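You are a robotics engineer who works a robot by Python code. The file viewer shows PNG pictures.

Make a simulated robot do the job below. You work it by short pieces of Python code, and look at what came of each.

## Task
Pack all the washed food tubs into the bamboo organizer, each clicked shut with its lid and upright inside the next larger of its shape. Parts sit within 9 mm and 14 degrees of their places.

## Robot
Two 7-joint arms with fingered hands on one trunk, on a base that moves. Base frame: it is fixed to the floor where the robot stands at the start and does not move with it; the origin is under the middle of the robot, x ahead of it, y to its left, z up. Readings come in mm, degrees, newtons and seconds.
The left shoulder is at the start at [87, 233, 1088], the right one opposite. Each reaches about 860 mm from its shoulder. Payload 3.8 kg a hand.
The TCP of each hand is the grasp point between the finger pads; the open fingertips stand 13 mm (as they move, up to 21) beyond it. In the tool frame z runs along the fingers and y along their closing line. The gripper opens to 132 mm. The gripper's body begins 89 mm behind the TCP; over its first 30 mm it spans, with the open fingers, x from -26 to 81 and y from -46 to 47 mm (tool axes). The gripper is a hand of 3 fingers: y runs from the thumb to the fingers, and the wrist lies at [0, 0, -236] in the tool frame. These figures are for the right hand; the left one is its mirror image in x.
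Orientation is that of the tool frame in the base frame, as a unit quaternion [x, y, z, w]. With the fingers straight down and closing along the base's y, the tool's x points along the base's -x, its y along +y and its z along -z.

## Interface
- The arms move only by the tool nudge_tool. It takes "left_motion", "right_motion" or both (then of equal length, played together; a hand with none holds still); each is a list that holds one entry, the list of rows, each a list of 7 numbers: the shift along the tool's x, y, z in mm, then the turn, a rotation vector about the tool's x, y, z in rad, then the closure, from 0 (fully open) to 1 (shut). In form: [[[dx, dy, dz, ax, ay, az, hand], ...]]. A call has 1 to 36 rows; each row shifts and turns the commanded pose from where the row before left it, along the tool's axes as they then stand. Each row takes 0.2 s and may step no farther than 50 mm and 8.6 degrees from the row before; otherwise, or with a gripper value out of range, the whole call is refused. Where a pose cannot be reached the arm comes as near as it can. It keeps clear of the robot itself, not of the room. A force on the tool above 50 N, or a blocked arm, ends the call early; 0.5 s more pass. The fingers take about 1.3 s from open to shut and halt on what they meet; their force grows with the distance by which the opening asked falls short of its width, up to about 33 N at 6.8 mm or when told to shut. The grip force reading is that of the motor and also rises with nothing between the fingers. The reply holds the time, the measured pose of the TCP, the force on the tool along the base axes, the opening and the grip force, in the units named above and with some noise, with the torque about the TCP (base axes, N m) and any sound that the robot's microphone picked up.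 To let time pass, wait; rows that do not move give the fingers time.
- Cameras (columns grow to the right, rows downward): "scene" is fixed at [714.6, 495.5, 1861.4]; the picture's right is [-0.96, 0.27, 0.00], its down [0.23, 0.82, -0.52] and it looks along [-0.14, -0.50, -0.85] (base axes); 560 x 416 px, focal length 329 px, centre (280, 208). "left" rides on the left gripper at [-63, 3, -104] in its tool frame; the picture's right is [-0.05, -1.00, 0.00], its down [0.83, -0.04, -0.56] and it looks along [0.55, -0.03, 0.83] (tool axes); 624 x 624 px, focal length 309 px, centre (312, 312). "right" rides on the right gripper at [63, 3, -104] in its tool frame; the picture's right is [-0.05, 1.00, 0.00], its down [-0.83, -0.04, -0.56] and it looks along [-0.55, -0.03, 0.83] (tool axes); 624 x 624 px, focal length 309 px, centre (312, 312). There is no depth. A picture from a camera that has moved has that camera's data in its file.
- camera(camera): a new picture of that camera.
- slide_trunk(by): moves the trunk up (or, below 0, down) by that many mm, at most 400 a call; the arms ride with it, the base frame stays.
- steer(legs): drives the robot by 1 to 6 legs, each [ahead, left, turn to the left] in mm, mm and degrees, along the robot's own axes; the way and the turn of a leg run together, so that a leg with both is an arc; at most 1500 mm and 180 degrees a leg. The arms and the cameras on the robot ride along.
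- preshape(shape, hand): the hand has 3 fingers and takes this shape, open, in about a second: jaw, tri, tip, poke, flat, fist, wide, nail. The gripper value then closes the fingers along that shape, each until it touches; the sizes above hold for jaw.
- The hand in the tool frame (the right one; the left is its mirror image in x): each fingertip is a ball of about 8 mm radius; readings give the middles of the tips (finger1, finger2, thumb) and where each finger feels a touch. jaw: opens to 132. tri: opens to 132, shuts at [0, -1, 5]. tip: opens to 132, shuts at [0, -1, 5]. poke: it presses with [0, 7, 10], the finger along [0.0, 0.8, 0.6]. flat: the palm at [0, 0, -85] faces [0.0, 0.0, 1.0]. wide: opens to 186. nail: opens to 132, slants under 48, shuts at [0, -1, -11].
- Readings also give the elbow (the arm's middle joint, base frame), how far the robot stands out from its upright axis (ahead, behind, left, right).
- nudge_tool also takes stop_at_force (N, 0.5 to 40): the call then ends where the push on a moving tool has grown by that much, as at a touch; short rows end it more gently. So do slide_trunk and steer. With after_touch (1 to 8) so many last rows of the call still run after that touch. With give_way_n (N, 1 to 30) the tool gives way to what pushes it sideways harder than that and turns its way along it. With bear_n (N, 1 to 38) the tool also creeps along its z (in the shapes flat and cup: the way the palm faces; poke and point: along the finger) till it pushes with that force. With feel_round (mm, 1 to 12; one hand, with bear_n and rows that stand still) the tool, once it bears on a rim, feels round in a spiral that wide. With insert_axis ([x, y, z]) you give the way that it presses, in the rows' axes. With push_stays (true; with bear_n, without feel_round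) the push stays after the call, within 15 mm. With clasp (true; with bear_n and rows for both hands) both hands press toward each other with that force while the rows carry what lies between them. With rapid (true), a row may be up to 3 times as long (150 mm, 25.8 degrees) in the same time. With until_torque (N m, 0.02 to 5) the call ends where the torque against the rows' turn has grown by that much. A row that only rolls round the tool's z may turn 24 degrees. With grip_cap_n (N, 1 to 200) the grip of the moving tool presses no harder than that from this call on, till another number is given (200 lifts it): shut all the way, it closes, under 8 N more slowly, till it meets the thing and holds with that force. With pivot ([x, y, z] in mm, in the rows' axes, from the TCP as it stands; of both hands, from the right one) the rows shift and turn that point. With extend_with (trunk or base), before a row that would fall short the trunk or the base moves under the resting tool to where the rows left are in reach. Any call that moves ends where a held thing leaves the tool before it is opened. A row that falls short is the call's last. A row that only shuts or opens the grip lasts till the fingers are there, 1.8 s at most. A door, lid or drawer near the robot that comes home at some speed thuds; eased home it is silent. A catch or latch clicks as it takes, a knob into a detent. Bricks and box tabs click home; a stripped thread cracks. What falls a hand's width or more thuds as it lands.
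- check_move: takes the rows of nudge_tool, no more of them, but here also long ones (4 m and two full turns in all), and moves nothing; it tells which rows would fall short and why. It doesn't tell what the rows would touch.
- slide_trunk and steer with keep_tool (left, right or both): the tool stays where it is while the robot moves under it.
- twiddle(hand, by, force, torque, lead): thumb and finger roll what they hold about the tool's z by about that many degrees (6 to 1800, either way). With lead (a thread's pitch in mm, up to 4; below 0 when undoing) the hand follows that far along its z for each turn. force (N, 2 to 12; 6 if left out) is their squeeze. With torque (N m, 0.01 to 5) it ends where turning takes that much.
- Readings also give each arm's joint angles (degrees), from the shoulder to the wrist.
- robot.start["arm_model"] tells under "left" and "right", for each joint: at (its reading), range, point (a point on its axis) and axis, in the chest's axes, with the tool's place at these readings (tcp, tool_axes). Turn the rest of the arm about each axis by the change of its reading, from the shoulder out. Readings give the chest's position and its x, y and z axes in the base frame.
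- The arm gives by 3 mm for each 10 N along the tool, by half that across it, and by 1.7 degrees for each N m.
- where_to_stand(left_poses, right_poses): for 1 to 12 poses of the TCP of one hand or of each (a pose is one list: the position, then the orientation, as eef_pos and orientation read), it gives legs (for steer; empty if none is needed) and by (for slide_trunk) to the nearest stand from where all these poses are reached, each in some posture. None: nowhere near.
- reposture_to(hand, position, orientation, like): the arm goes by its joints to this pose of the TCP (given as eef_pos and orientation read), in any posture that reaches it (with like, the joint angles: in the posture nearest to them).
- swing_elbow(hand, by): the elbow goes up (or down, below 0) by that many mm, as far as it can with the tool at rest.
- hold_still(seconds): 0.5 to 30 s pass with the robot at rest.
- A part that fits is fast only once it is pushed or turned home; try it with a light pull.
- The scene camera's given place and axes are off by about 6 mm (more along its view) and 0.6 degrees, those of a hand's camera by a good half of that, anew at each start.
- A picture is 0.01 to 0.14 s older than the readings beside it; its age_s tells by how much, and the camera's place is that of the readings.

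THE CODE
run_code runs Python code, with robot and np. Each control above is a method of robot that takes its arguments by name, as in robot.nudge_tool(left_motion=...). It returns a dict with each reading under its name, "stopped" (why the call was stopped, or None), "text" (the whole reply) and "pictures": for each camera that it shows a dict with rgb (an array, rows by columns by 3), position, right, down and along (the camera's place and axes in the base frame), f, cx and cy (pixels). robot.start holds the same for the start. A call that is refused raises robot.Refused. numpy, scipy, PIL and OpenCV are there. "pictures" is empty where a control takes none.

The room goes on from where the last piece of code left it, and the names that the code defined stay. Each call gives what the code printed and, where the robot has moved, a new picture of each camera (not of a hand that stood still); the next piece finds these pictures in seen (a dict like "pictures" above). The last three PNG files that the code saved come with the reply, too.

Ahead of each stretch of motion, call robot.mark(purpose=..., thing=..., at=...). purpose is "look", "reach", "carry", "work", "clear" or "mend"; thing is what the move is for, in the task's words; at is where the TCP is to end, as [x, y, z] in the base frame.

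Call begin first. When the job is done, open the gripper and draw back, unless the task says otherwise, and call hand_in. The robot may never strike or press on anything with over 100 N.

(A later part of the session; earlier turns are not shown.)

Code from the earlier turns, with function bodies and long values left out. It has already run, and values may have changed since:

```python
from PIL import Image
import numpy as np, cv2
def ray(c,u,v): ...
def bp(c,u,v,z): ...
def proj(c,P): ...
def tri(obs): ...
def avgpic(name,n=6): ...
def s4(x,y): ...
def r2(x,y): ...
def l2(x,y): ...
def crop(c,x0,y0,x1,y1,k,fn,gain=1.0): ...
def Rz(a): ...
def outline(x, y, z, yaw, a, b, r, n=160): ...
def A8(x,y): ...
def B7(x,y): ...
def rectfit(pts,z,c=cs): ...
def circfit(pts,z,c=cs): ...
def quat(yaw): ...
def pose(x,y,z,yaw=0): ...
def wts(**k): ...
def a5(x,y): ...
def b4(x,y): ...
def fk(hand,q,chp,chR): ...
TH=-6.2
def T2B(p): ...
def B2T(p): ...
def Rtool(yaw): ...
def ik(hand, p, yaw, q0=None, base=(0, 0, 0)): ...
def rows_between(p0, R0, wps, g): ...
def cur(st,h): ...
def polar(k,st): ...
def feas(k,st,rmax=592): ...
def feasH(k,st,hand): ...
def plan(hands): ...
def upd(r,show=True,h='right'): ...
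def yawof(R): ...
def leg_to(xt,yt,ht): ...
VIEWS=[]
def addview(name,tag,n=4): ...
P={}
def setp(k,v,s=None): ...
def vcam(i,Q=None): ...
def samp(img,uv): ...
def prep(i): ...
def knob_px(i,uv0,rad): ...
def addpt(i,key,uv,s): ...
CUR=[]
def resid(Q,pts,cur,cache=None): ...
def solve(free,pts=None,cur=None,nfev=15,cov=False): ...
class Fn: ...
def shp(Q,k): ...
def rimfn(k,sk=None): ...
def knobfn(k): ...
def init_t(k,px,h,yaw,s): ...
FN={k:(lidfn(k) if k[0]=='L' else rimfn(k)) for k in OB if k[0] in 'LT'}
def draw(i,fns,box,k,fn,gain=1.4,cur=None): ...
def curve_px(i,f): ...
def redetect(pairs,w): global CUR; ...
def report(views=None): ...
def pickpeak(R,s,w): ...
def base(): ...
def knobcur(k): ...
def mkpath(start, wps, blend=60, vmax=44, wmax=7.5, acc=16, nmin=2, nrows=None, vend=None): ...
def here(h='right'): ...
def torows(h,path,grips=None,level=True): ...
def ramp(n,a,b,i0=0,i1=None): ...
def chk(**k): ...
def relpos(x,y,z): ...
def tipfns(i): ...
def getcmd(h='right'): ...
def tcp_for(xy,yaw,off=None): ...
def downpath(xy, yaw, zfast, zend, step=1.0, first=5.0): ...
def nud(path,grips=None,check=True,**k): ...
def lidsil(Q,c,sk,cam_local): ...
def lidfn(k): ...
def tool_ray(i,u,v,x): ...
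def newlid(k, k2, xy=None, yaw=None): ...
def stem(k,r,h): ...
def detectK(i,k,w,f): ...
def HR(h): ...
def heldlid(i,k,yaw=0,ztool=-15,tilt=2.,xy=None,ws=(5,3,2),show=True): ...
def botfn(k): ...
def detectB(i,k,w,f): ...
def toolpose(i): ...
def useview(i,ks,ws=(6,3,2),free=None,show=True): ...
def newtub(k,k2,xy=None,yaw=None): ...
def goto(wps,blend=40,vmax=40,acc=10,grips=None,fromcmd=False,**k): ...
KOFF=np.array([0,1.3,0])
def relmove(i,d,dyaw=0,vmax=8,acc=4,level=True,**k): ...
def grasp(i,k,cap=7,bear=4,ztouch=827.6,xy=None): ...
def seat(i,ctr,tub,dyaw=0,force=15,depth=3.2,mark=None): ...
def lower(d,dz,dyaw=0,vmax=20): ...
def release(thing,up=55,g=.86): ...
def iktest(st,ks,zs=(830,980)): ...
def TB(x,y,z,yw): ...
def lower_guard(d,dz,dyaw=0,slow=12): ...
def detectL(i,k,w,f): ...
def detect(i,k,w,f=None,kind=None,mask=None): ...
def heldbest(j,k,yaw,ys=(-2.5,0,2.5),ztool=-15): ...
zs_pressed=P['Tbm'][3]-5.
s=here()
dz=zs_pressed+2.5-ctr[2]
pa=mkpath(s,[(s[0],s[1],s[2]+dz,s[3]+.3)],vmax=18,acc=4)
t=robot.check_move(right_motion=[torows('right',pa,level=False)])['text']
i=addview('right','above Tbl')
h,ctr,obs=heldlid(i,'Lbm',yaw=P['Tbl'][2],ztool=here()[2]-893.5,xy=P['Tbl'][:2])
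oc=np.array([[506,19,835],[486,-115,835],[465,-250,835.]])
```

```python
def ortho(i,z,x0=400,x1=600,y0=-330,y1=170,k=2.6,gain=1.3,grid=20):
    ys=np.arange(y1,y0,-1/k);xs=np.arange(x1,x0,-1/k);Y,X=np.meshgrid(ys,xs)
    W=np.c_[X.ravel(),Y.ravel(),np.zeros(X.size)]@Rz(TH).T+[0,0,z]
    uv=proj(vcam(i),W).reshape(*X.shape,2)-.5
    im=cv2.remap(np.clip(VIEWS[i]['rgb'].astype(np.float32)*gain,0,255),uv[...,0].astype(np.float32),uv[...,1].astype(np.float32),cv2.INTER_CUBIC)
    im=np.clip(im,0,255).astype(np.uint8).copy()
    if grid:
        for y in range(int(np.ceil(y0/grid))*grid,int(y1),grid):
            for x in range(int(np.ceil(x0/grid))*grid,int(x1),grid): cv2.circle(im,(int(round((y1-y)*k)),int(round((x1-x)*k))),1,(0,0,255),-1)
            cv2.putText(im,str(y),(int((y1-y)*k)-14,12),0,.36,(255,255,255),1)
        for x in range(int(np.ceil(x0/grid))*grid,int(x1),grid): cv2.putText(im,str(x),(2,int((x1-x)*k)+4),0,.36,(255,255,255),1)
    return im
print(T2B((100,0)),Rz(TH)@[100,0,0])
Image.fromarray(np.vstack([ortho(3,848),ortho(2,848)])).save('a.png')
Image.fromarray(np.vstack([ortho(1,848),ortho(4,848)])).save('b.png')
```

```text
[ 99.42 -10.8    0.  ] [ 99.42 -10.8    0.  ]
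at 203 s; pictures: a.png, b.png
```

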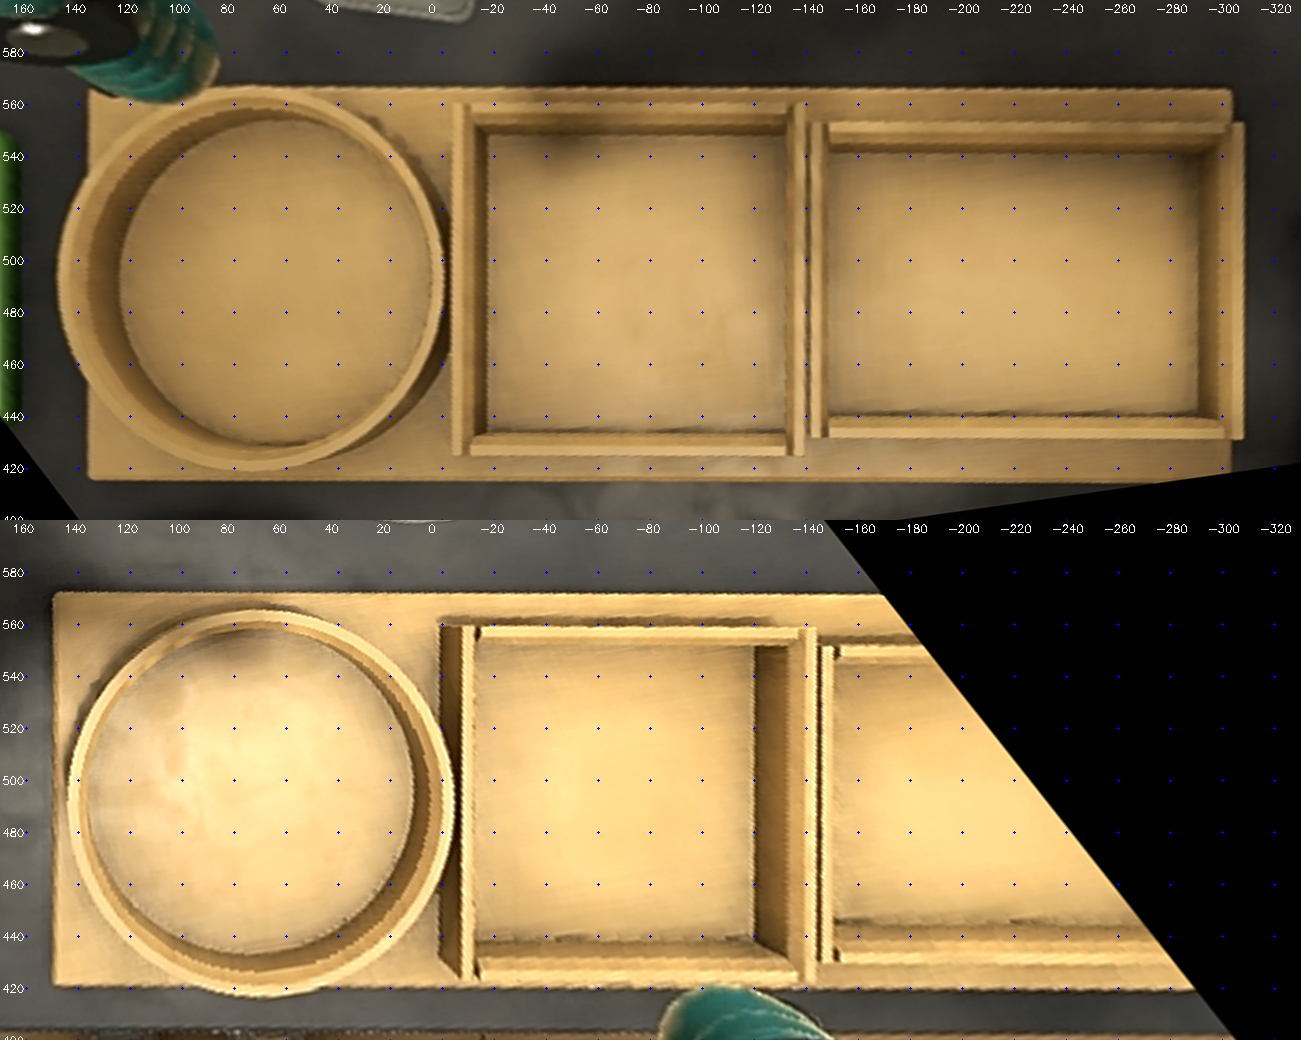

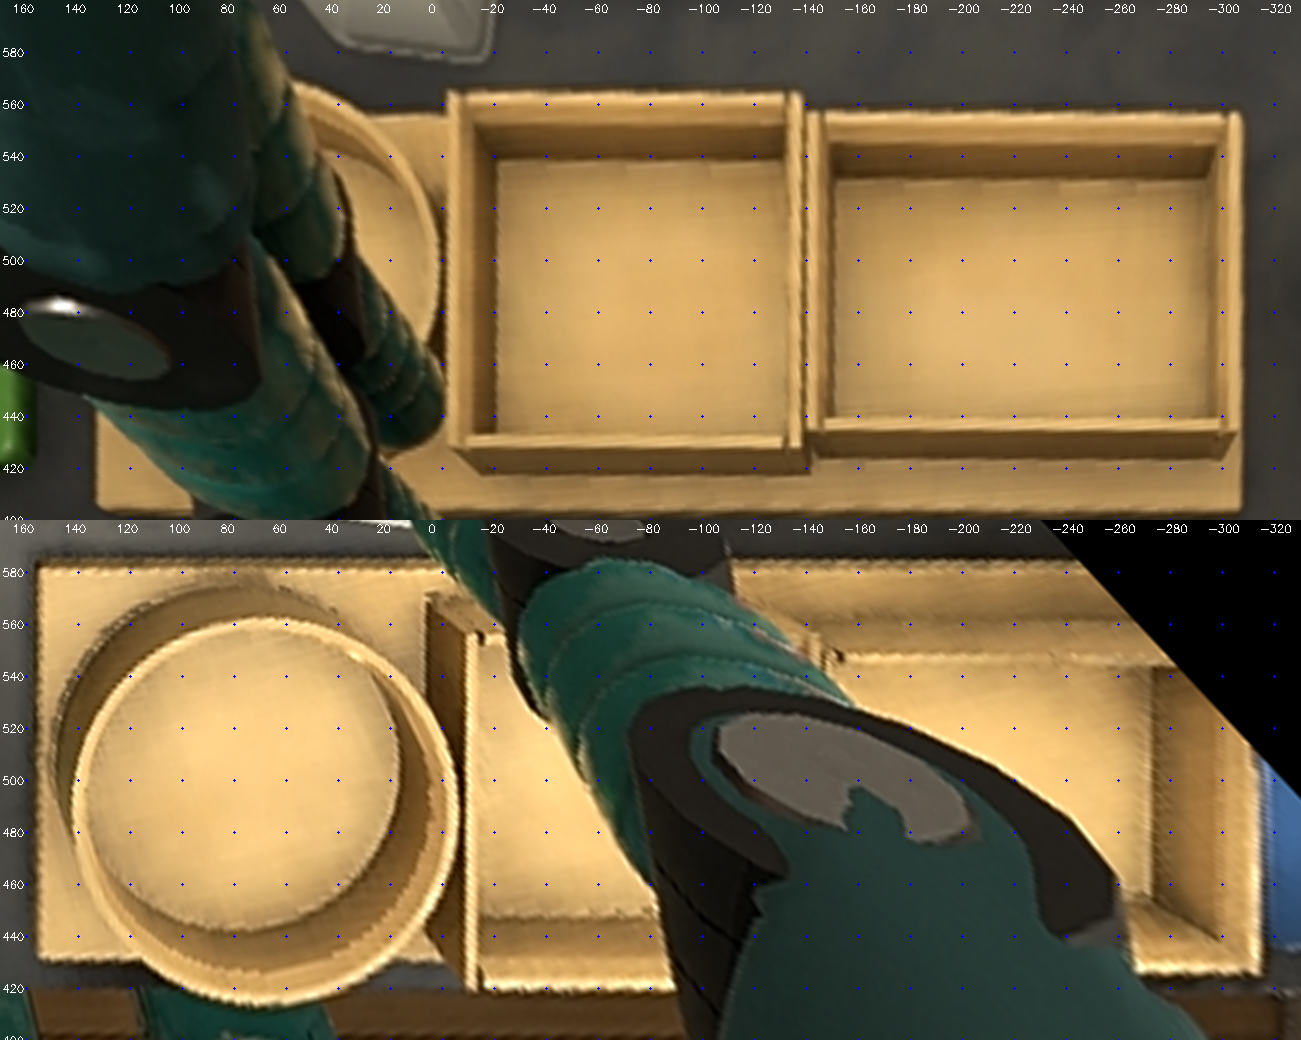

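```python
Image.fromarray(np.vstack([ortho(3,854,gain=1.2),ortho(2,854,gain=1.)])).save('a.png')
Image.fromarray(np.vstack([ortho(1,854,gain=1.2),ortho(4,854,gain=1.)])).save('b.png')
Image.fromarray(np.vstack([ortho(3,829,gain=1.2),ortho(2,829,gain=1.)])).save('c.png')
```

```text
at 203 s; pictures: a.png, b.png, c.png
```

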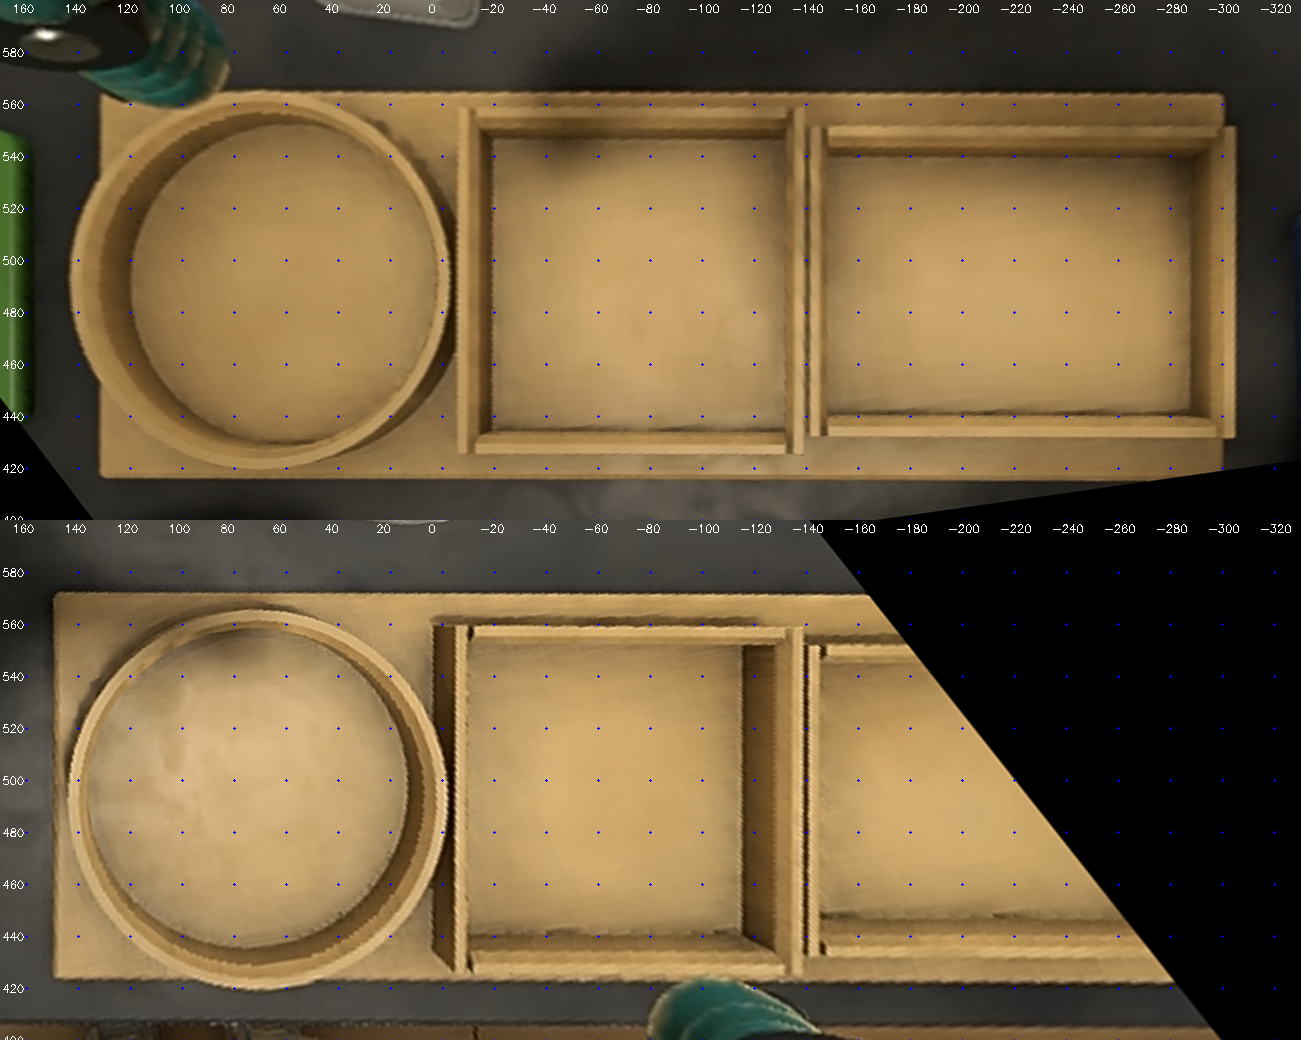

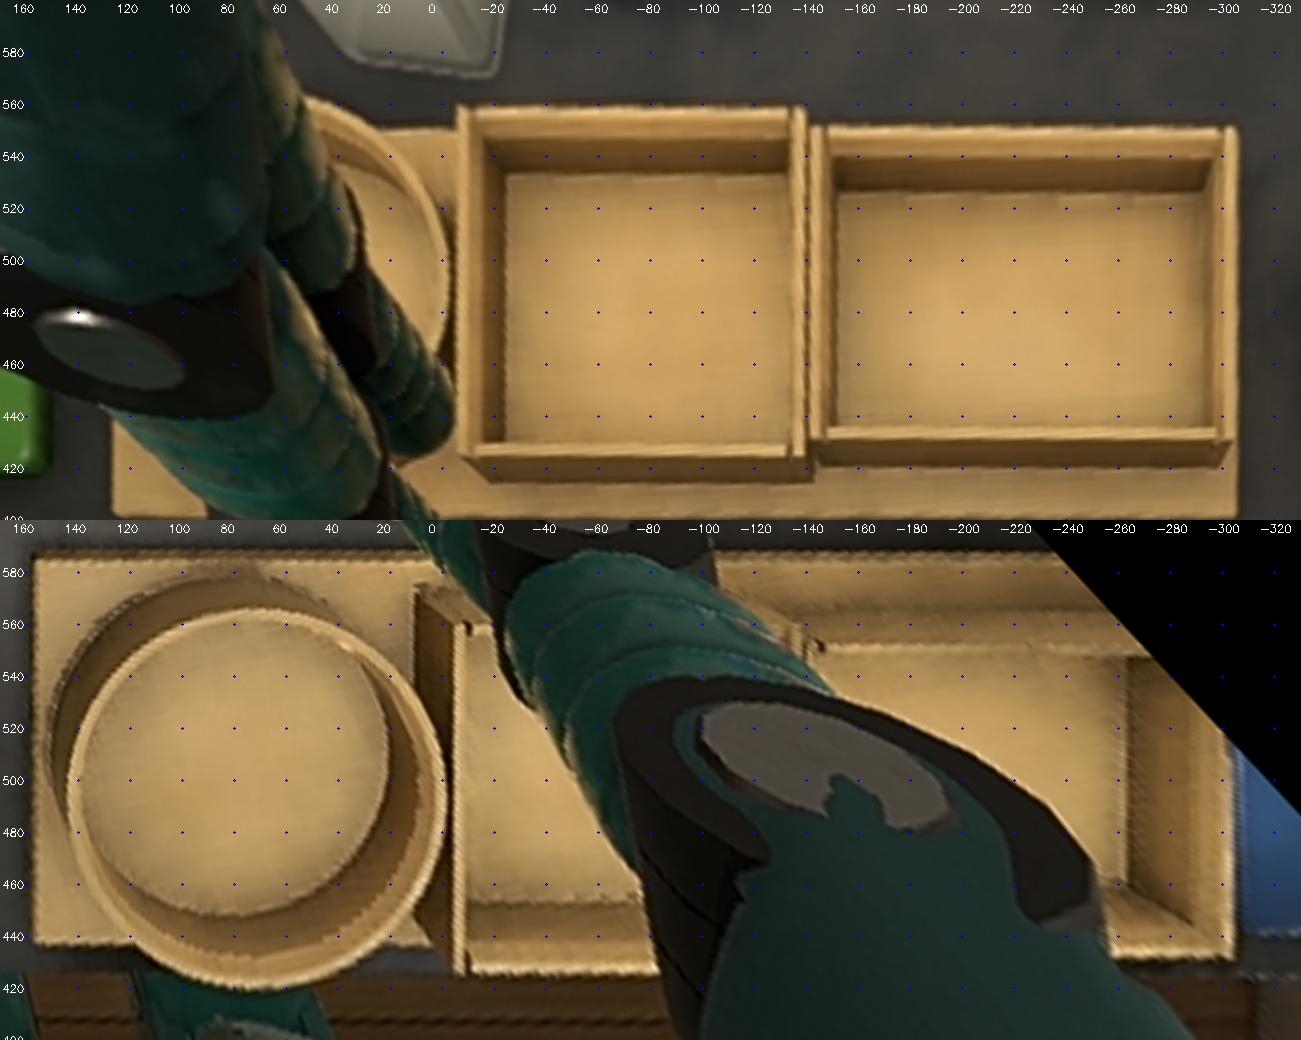

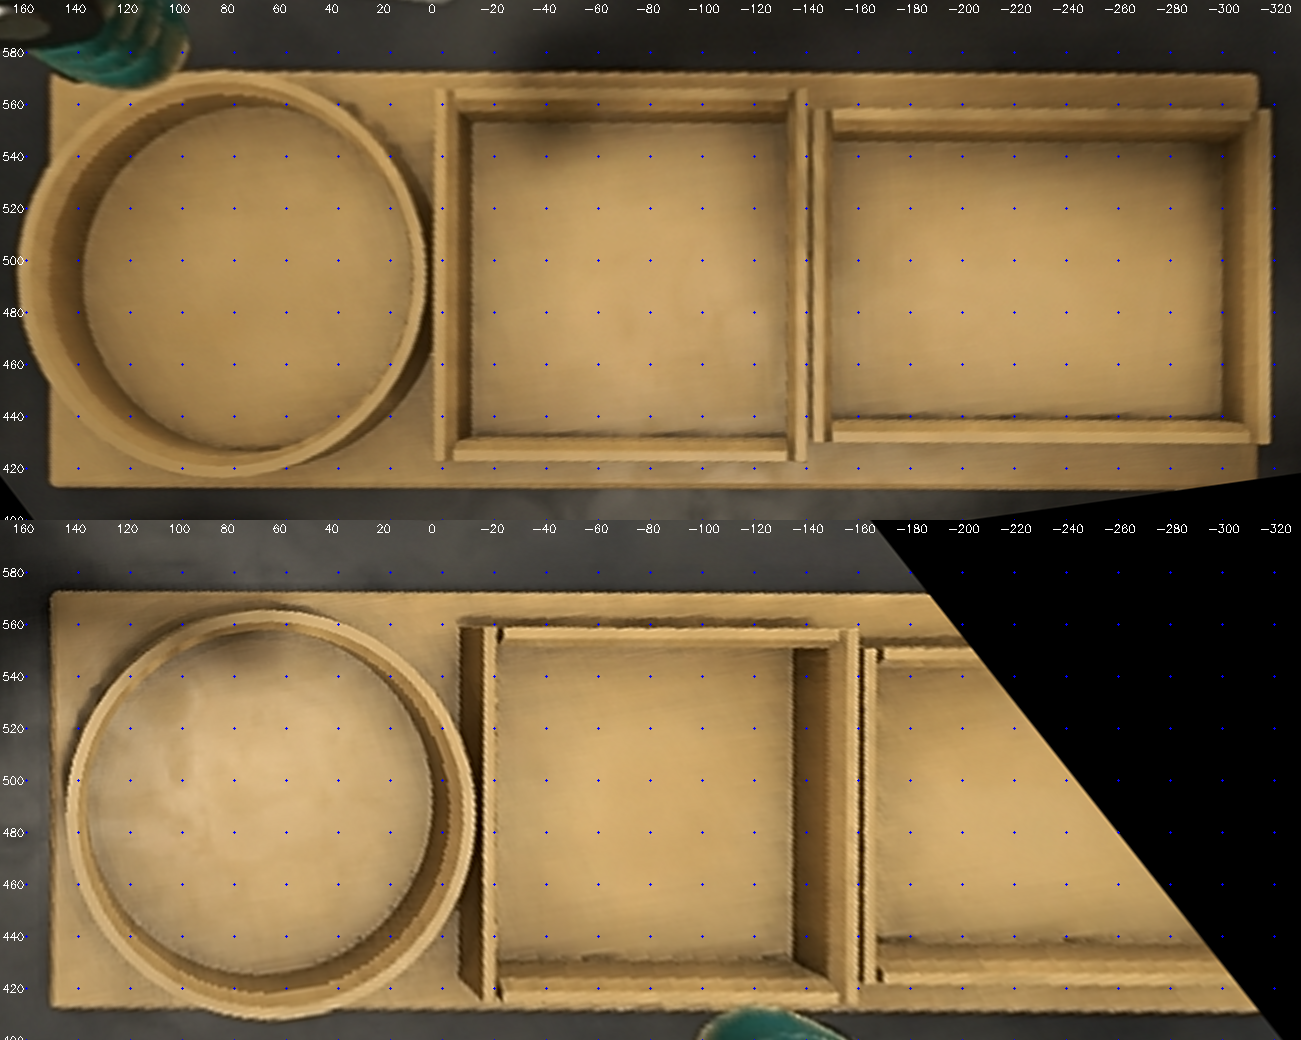

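```python
c0=T2B((492.3,-81.5));setp('O',[c0[0],c0[1],-6.34],[10,10,3]);setp('SO',[80.3,232.3,828.8],[2,2,1.5])
def platef(Q,c):
    o=Q['O'];a,b,z=Q['SO'];X,N=outline(o[0],o[1],z,o[2],a,b,1.,400)
    X[((c['position']-X)*N).sum(1)>0,2]=820.8;return X,N
FN['Op']=Fn(platef,['O','SO'])
PK={'r':(152.0,(73,73,73)),'q':(9.2,(66.8,66.8,1)),'b':(-142.2,(59.8,81.8,1))}
def pocket(k,Q=None):
    o=(Q or P)['O'];return np.r_[(np.r_[o[:2],0]+Rz(o[2])@[0,PK[k][0],0])[:2],o[2]]
def pkfn(k,inset=0,z=853.4):
    def f(Q,c):
        p=pocket(k,Q);a,b,r=PK[k][1];return outline(p[0],p[1],z,p[2],a-inset,b-inset,max(r-inset,.5))
    return Fn(f,['O'])
for k in 'rqb': FN['Ot'+k]=pkfn(k);FN['Of'+k]=pkfn(k,6,828.8)
def detectO(i,k,w,f):
    v=prep(i);uv,n,t,ppm,ok=curve_px(i,f)
    if ok.sum()<8: return None
    if 'sat' not in v: v['sat']=((v['ch'][0]-v['ch'][2])).astype(np.float32)
    s=np.arange(-w-1,w+1.01,.2);ar=np.arange(len(uv))
    def prof(d): return samp(v['sat'],uv[:,None]+(s[None,:,None]+d)*n[:,None])
    R=np.log((np.maximum(prof(-.7),0)+20)/(np.maximum(prof(.7),0)+20))
    j,sj,good=pickpeak(R,s,w+1);U=uv+sj[:,None]*n
    ci=np.stack([samp(a,U-2.5*n) for a in v['ch']],1);co=np.stack([samp(a,U+4*n) for a in v['ch']],1)
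    ok&=good&(R[ar,j]>.2)&(abs(sj)<w)&(ci[:,0]>1.4*ci[:,2])&(ci[:,0]>ci[:,1])&(ci[:,1]>.6*ci[:,0])&(co.max(1)-co.min(1)<.3*co.max(1)+3)
    if ok.sum()<8: return None
    return dict(view=i,k=k,fn=f,keys=f.keys,idx=np.where(ok)[0],uv=U[ok],n=n[ok],s=.5*np.sqrt(ok.sum()/8),rob=max(.5,w/5))
_det=detect
def detect(i,k,w,f=None,kind=None,mask=None):
    return detectO(i,k,w,FN[k]) if k=='Op' else _det(i,k,w,f,kind,mask)
vs=[1,2,3,4,46,47,68,69,72,74,0]
for w in (4,2.5):
    redetect([(i,'Op') for i in vs],w);sd=solve(['O','SO'],nfev=3)
for o,r_ in zip(CUR,resid(P,[],CUR)):
    if o['k']=='Op': print(o['view'],len(r_),np.round(np.median(r_)*o['s'],2),np.round(np.median(abs(r_))*o['s'],2))
print(P['O'],P['SO'],sd,[ (pocket(k),B2T((*pocket(k)[:2],0))) for k in 'rqb'])
fo=[FN[k] for k in ['Op','Otr','Otq','Otb','Ofr','Ofq','Ofb']]
draw(3,fo,(80,0,624,260),3,'a.png',1.2);draw(2,fo,(260,90,624,330),4,'b.png',1.)
```

```text
1 255 0.04 0.58
2 251 -1.0 1.0
3 249 -0.1 0.54
4 180 0.02 0.51
46 71 -0.64 0.86
47 42 -0.85 0.85
72 47 0.45 0.56
74 38 0.59 0.59
0 262 -0.41 0.44
[ 480.75 -134.81   -6.11] [ 80.06 231.34 831.02] {'O': array([0.14, 0.21, 0.04]), 'SO': array([0.13, 0.23, 0.3 ])} [(array([496.93,  16.33,  -6.11]), array([492.26,  69.9 ,   0.  ])), (array([ 481.73, -125.66,   -6.11]), array([492.48, -72.9 ,   0.  ])), (array([ 465.62, -276.2 ,   -6.11]), array([ 492.72, -224.3 ,    0.  ]))]
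at 203 s; pictures: a.png, b.png
```

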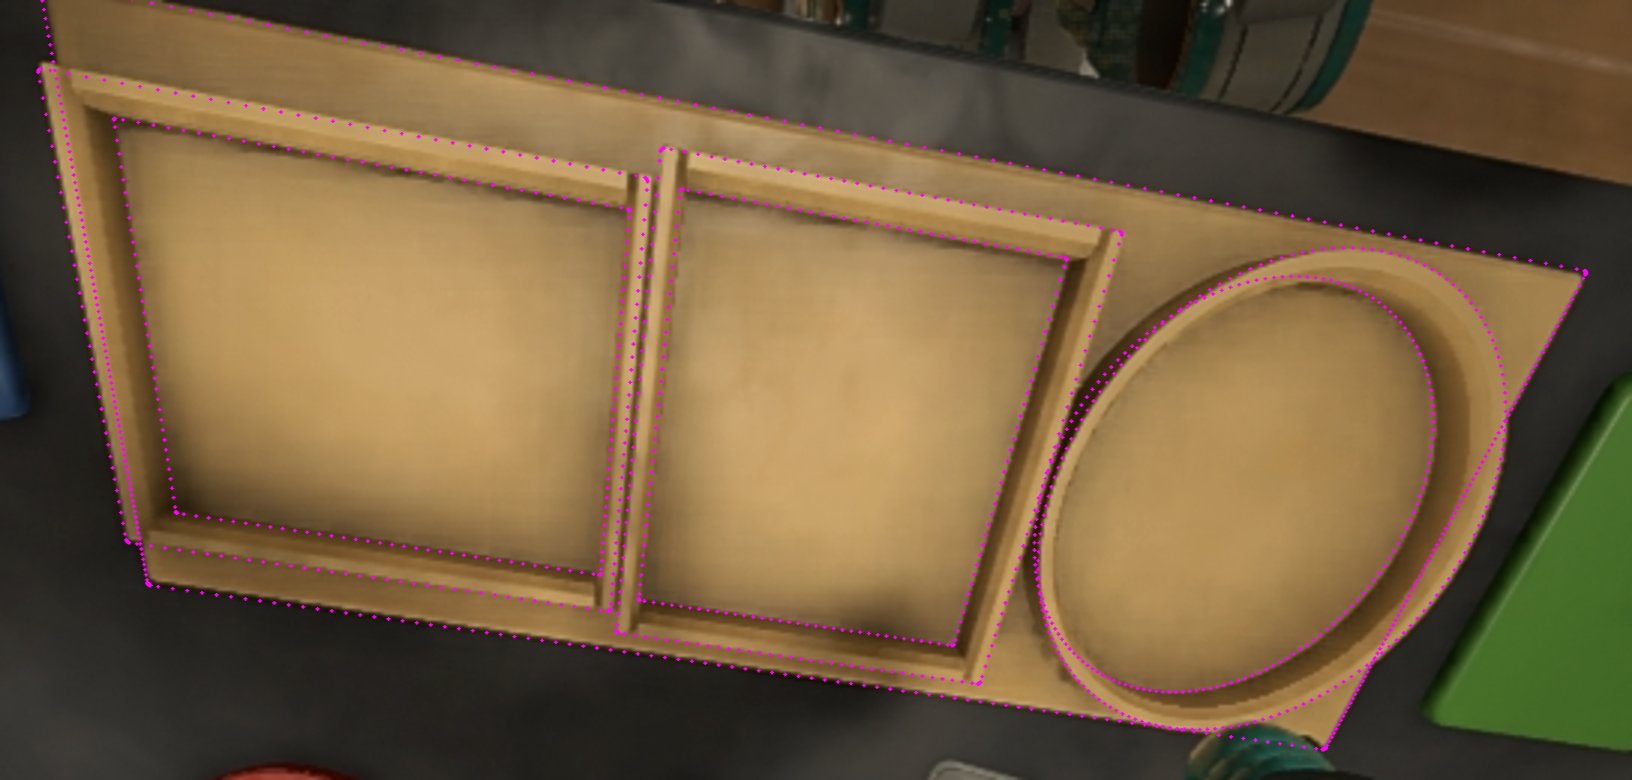

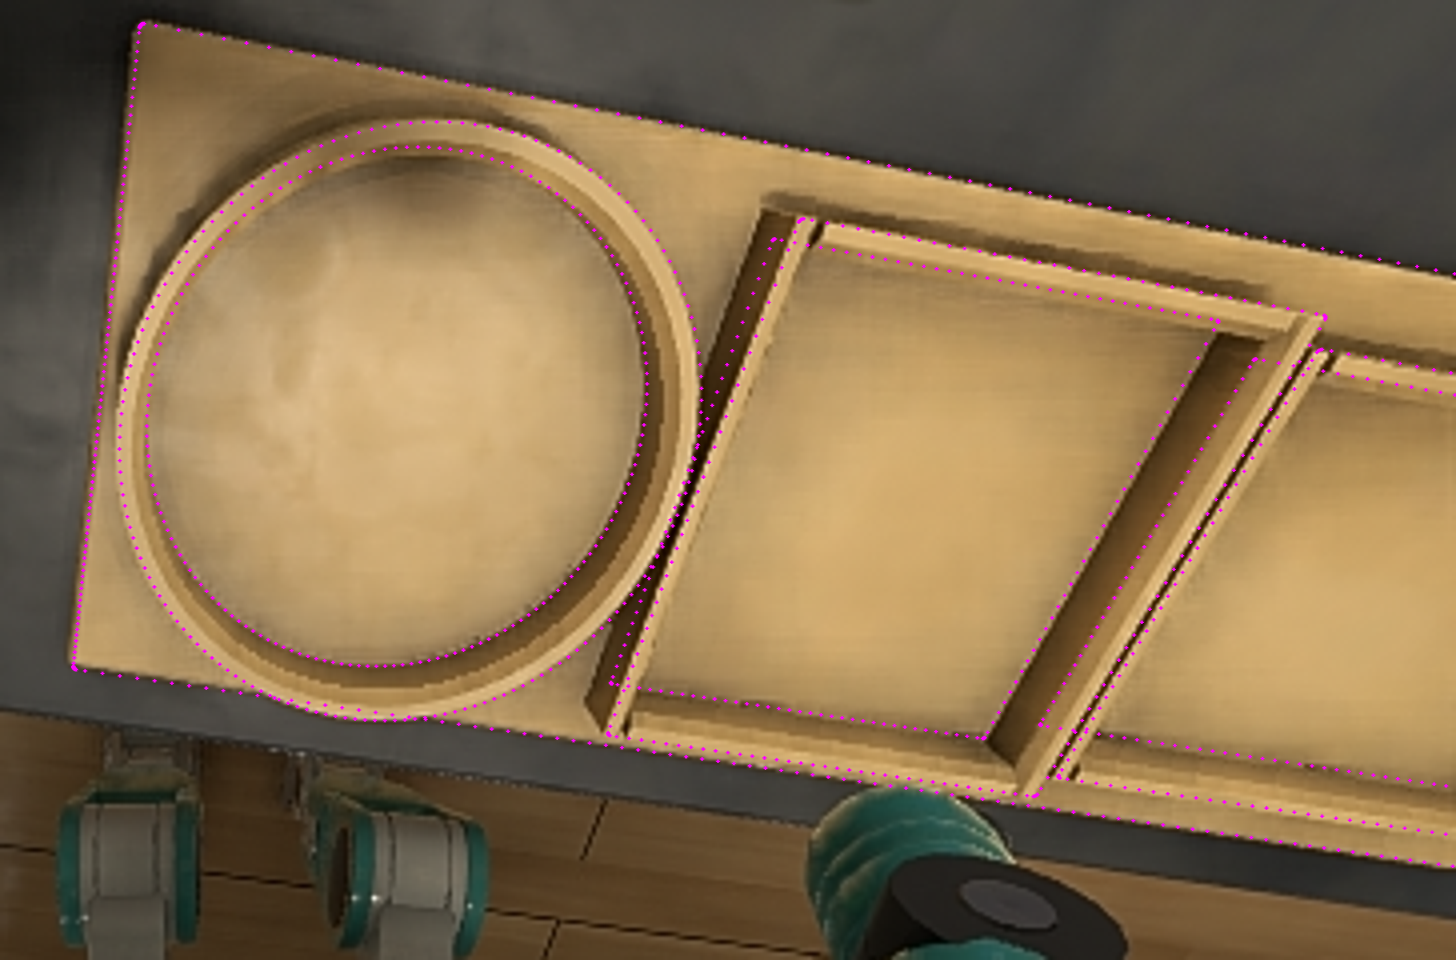

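```python
CUR=[o for o in CUR if o['k']!='Op']
c0=T2B((492.35,-81.8));setp('O',[c0[0],c0[1],-6.22],[.6,.6,.15]);setp('SO',[80.1,231.9,828.8],[.5,.5,.3])
YW=0.;xy=tcp_for(P['Lrl'],YW,np.array([0,0.,0]))
robot.mark(purpose='reach',thing='large round lid',at=[float(xy[0]),float(xy[1]),828.])
r=goto([(690,-40,940,-3),(xy[0],xy[1],895,YW),(xy[0],xy[1],848,YW)],blend=[70,35],vmax=46,acc=12)
i=addview('right','hover Lrl')
sd=useview(i,['Lrl','Krl'],ws=(6,3,2),free=['v%d'%i,'Lrl'])
print(i,P['Lrl'],KOFF,sd)
draw(i,[FN[k] for k in ['Lrl','Krl','Trl2','Op','Otb']],(0,0,624,624),2,'a.png')
```

```text
t 206.9 stop: None | p [ 678.3 -343.5  848.7] yaw -0.0 tilt [0.   0.46] F [-0.8, -0.3, -1.3] T [0.01, 0.04, 0.0] gap 27.2 grip 0.2
   q [97.5, 126.1, -101.1, 84.3, -64.4, 68.8, 77.6] elb [408.2, -260.0, 1180.1] {"right joints allow a turn about the tool's z of": [90.0, -250.0]}
   rows 15 aim [ 678.15 -341.8   848.      0.  ] tips [[12.6, 22.5, -10.5], [-12.2, 23.1, -11.3], [-0.5, -23.9, -11.7]]
75 Lrl n124 0.23; 75 Krl n47 0.13; 
v [ 0.39  0.44 -0.09 -0.    0.01 -0.  ]
75 [ 678.15 -341.81    0.  ] [0.  1.3 0. ] {'v75': array([0.16, 0.16, 0.15, 0.06, 0.06, 0.06]), 'Lrl': array([0.03, 0.05, 0.  ])}
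at 207 s; pictures: scene, right, a.png
```

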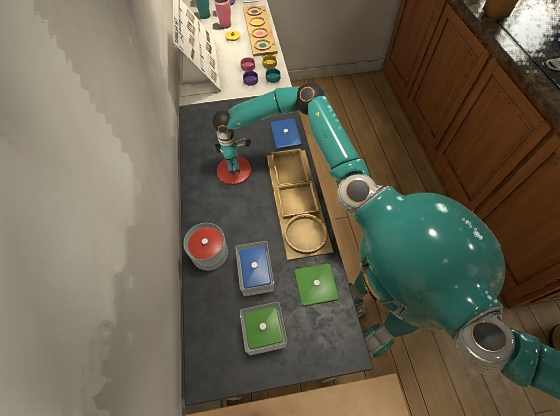

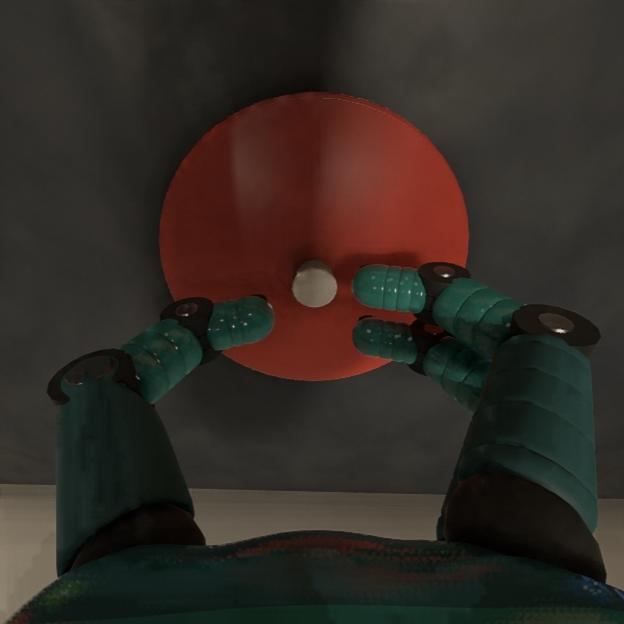

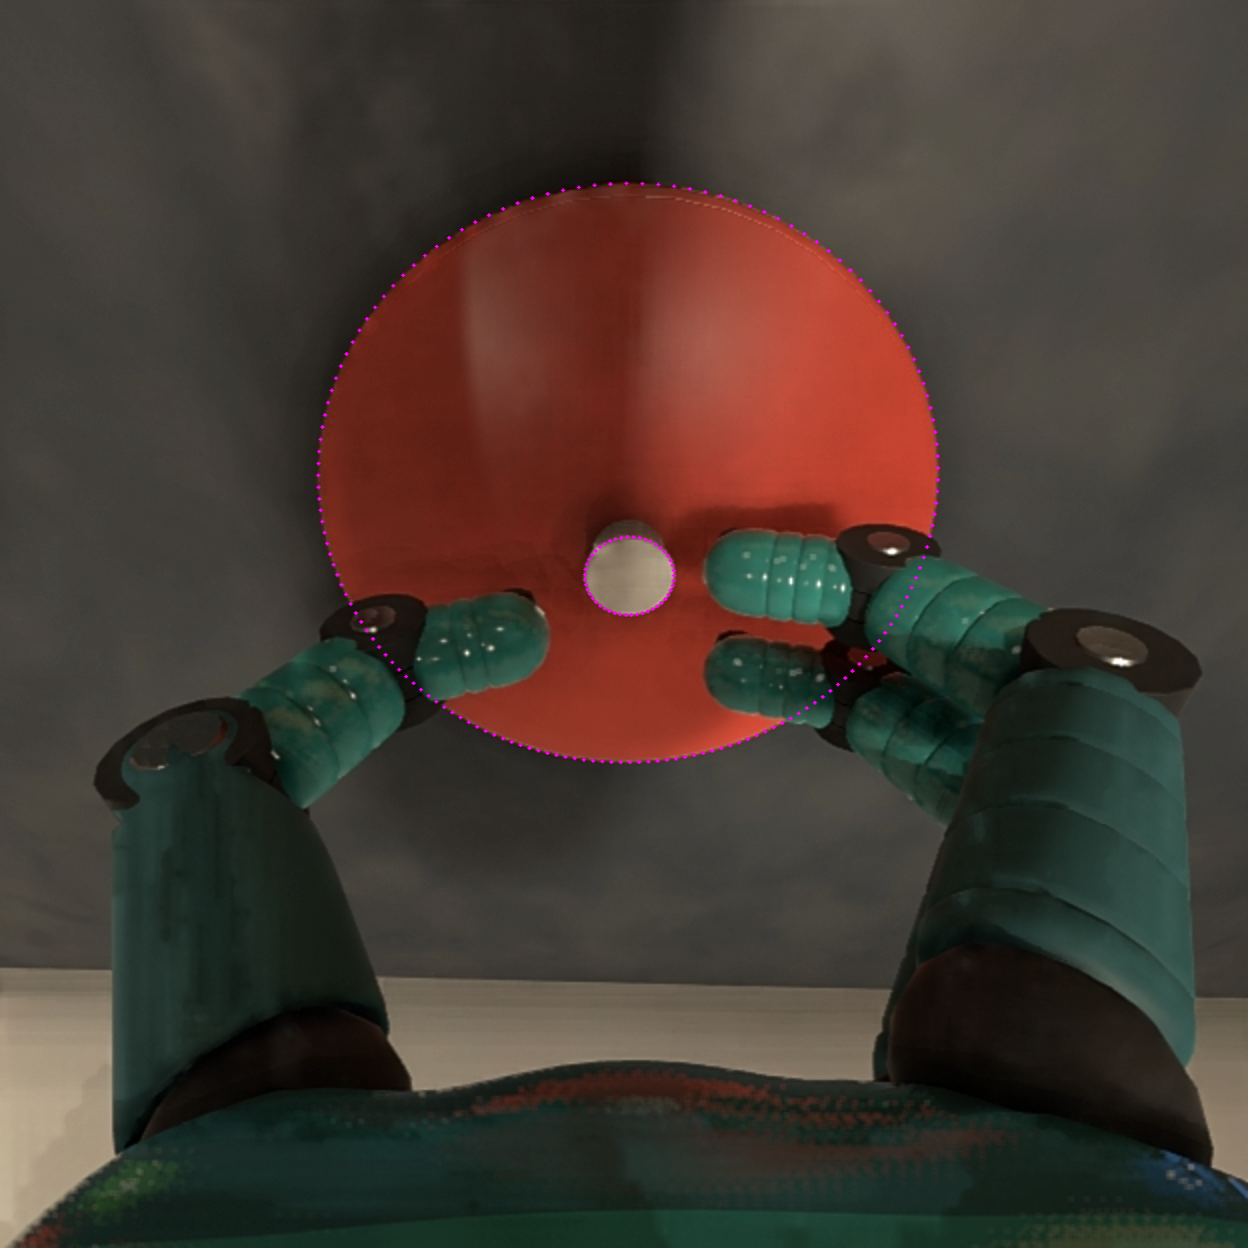

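```python
KOFF=np.array([0,0.3,0])
j,off,dy=grasp(i,'Lrl',cap=8)
h,ctr,off,dy=heldbest(j,'Lrl',0);print(j,off,dy)
draw(j,[FN['hl'],FN['hk']],(60,62,564,462),2,'a.png')
```

```text
t 208.2 stop: None | p [ 677.6 -341.6  827. ] yaw 0.0 tilt [-0.23 -0.11] F [0.2, 0.6, -0.6] T [0.01, -0.04, -0.01] gap 27.2 grip 0.1
   q [96.2, 125.0, -103.1, 85.3, -64.2, 65.1, 78.3] elb [414.5, -257.6, 1177.3] {"right joints allow a turn about the tool's z of": [90.0, -250.0]}
t 210.5 stop: None | p [ 677.5 -341.2  825.5] yaw 0.0 tilt [-0.11 -0.11] F [0.5, -1.2, 1.7] T [0.06, 0.06, -0.02] gap 7.5 grip 8.1
   q [96.0, 124.8, -103.3, 85.3, -64.1, 64.7, 78.2] elb [414.5, -257.6, 1177.3] {'left_mean force': [-0.21, 0.11, -0.14], 'right_mean force': [0.09, 0.48, 3.14], 'right_touch': [[8.9, 6.3, -8.5], [-7.2, 4.1, -13.4], [0.4, -12.0, -12.2]], "right joints allow a turn about the tool's z of": [90.0, -250.0]}
   tips [[12.4, 8.9, -10.9], [-11.5, 7.1, -11.0], [0.0, -18.6, -11.4]]
held [ 678.56 -343.43  840.33    0.     -0.01    0.08] sd [0.08 0.1  0.11 0.   0.18 0.15] [(121, np.float64(0.19)), (24, np.float64(0.24))] tool [ -0.09  -1.98 -14.27] skirt centre [ 678.53 -343.44  819.81]
held [ 678.54 -343.57  840.29    0.      0.15    0.03] sd [0.08 0.09 0.11 0.   0.17 0.15] [(130, np.float64(0.18)), (28, np.float64(0.22))] tool [ -0.08  -2.12 -14.23] skirt centre [ 678.53 -343.52  819.77]
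76 [-0.11 -2.03  6.29] -0.00011459155902580163
at 211 s; pictures: scene, right, a.png
```

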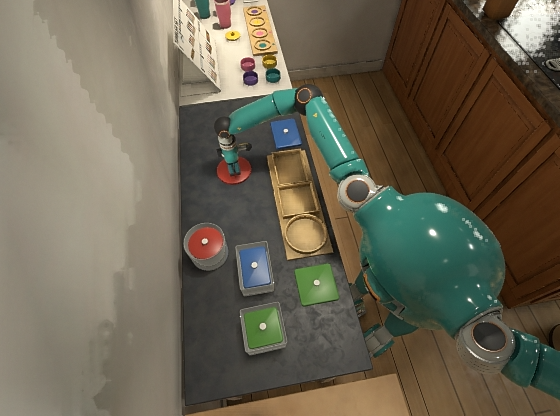

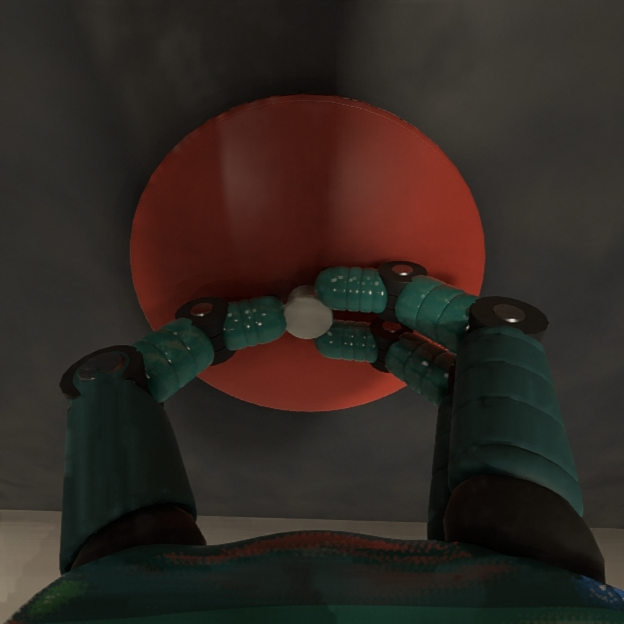

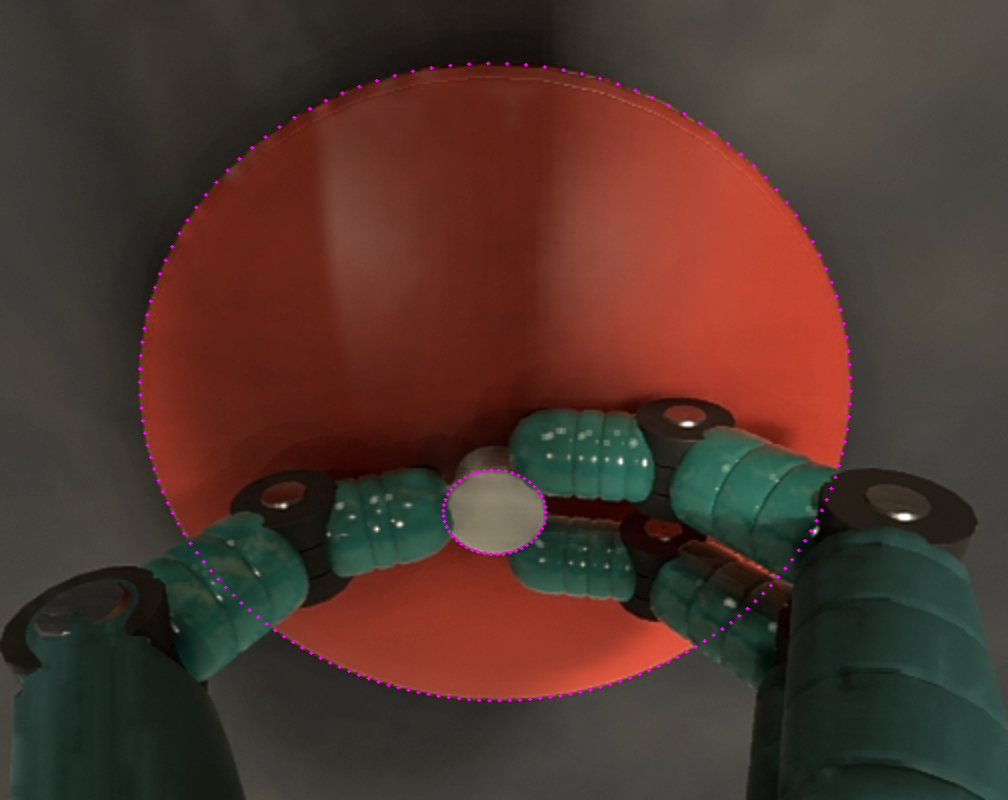

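```python
YW=15.;xy=tcp_for(P['Trl2'],YW,off);s=here()
robot.mark(purpose='carry',thing='large round lid',at=[float(xy[0]),float(xy[1]),924.])
r=goto([(s[0],s[1],875,s[3]),(755,-180,955,7),(xy[0],xy[1],955,YW),(xy[0],xy[1],939,YW)],blend=[30,60,22],vmax=42,acc=7,fromcmd=True)
i=addview('right','Lrl over Trl')
sd=useview(i,['Brl2','Tbl'],ws=(4,2),free=['v%d'%i]);
h,ctr,off,dy=heldbest(i,'Lrl',0)
print('d',P['Trl2'][[0,1,3]]-ctr)
draw(i,[FN[k] for k in ['hl','hk','Trl2','Brl2','Tbl']],(0,0,624,624),2,'a.png')
```

```text
cmd dz -0.1330279731682822
t 214.1 stop: None | p [833.6 -12.4 937.9] yaw 14.8 tilt [ 0.4  -0.41] F [-0.4, -0.4, 0.6] T [-0.02, -0.01, 0.02] gap 5.2 grip 7.5
   q [106.9, 90.5, -71.1, 91.0, -78.9, 93.8, 115.7] elb [587.3, -183.0, 1147.0] {'right_touch': [[8.2, 4.7, -8.7], [-7.5, 4.8, -10.2], [-0.2, -12.0, -11.4]], "right joints allow a turn about the tool's z of": [50.0, -280.0]}
   rows 16 aim [832.09 -12.7  938.87  15.  ] tips [[12.1, 8.9, -10.0], [-11.2, 6.9, -9.8], [0.0, -18.6, -11.4]]
77 Tbl n25 0.12; 
v [-0.56  0.26  0.45 -0.01 -0.06  0.03]
held [833.79 -13.63 950.73   0.    -1.1   -0.29] sd [0.08 0.09 0.11 0.   0.18 0.16] [(128, np.float64(0.19)), (24, np.float64(0.26))] tool [ -0.44  -1.84 -13.22] skirt centre [833.89 -14.02 930.22]
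d [-1.17 -0.61 -8.99]
at 214 s; pictures: scene, right, a.png
```

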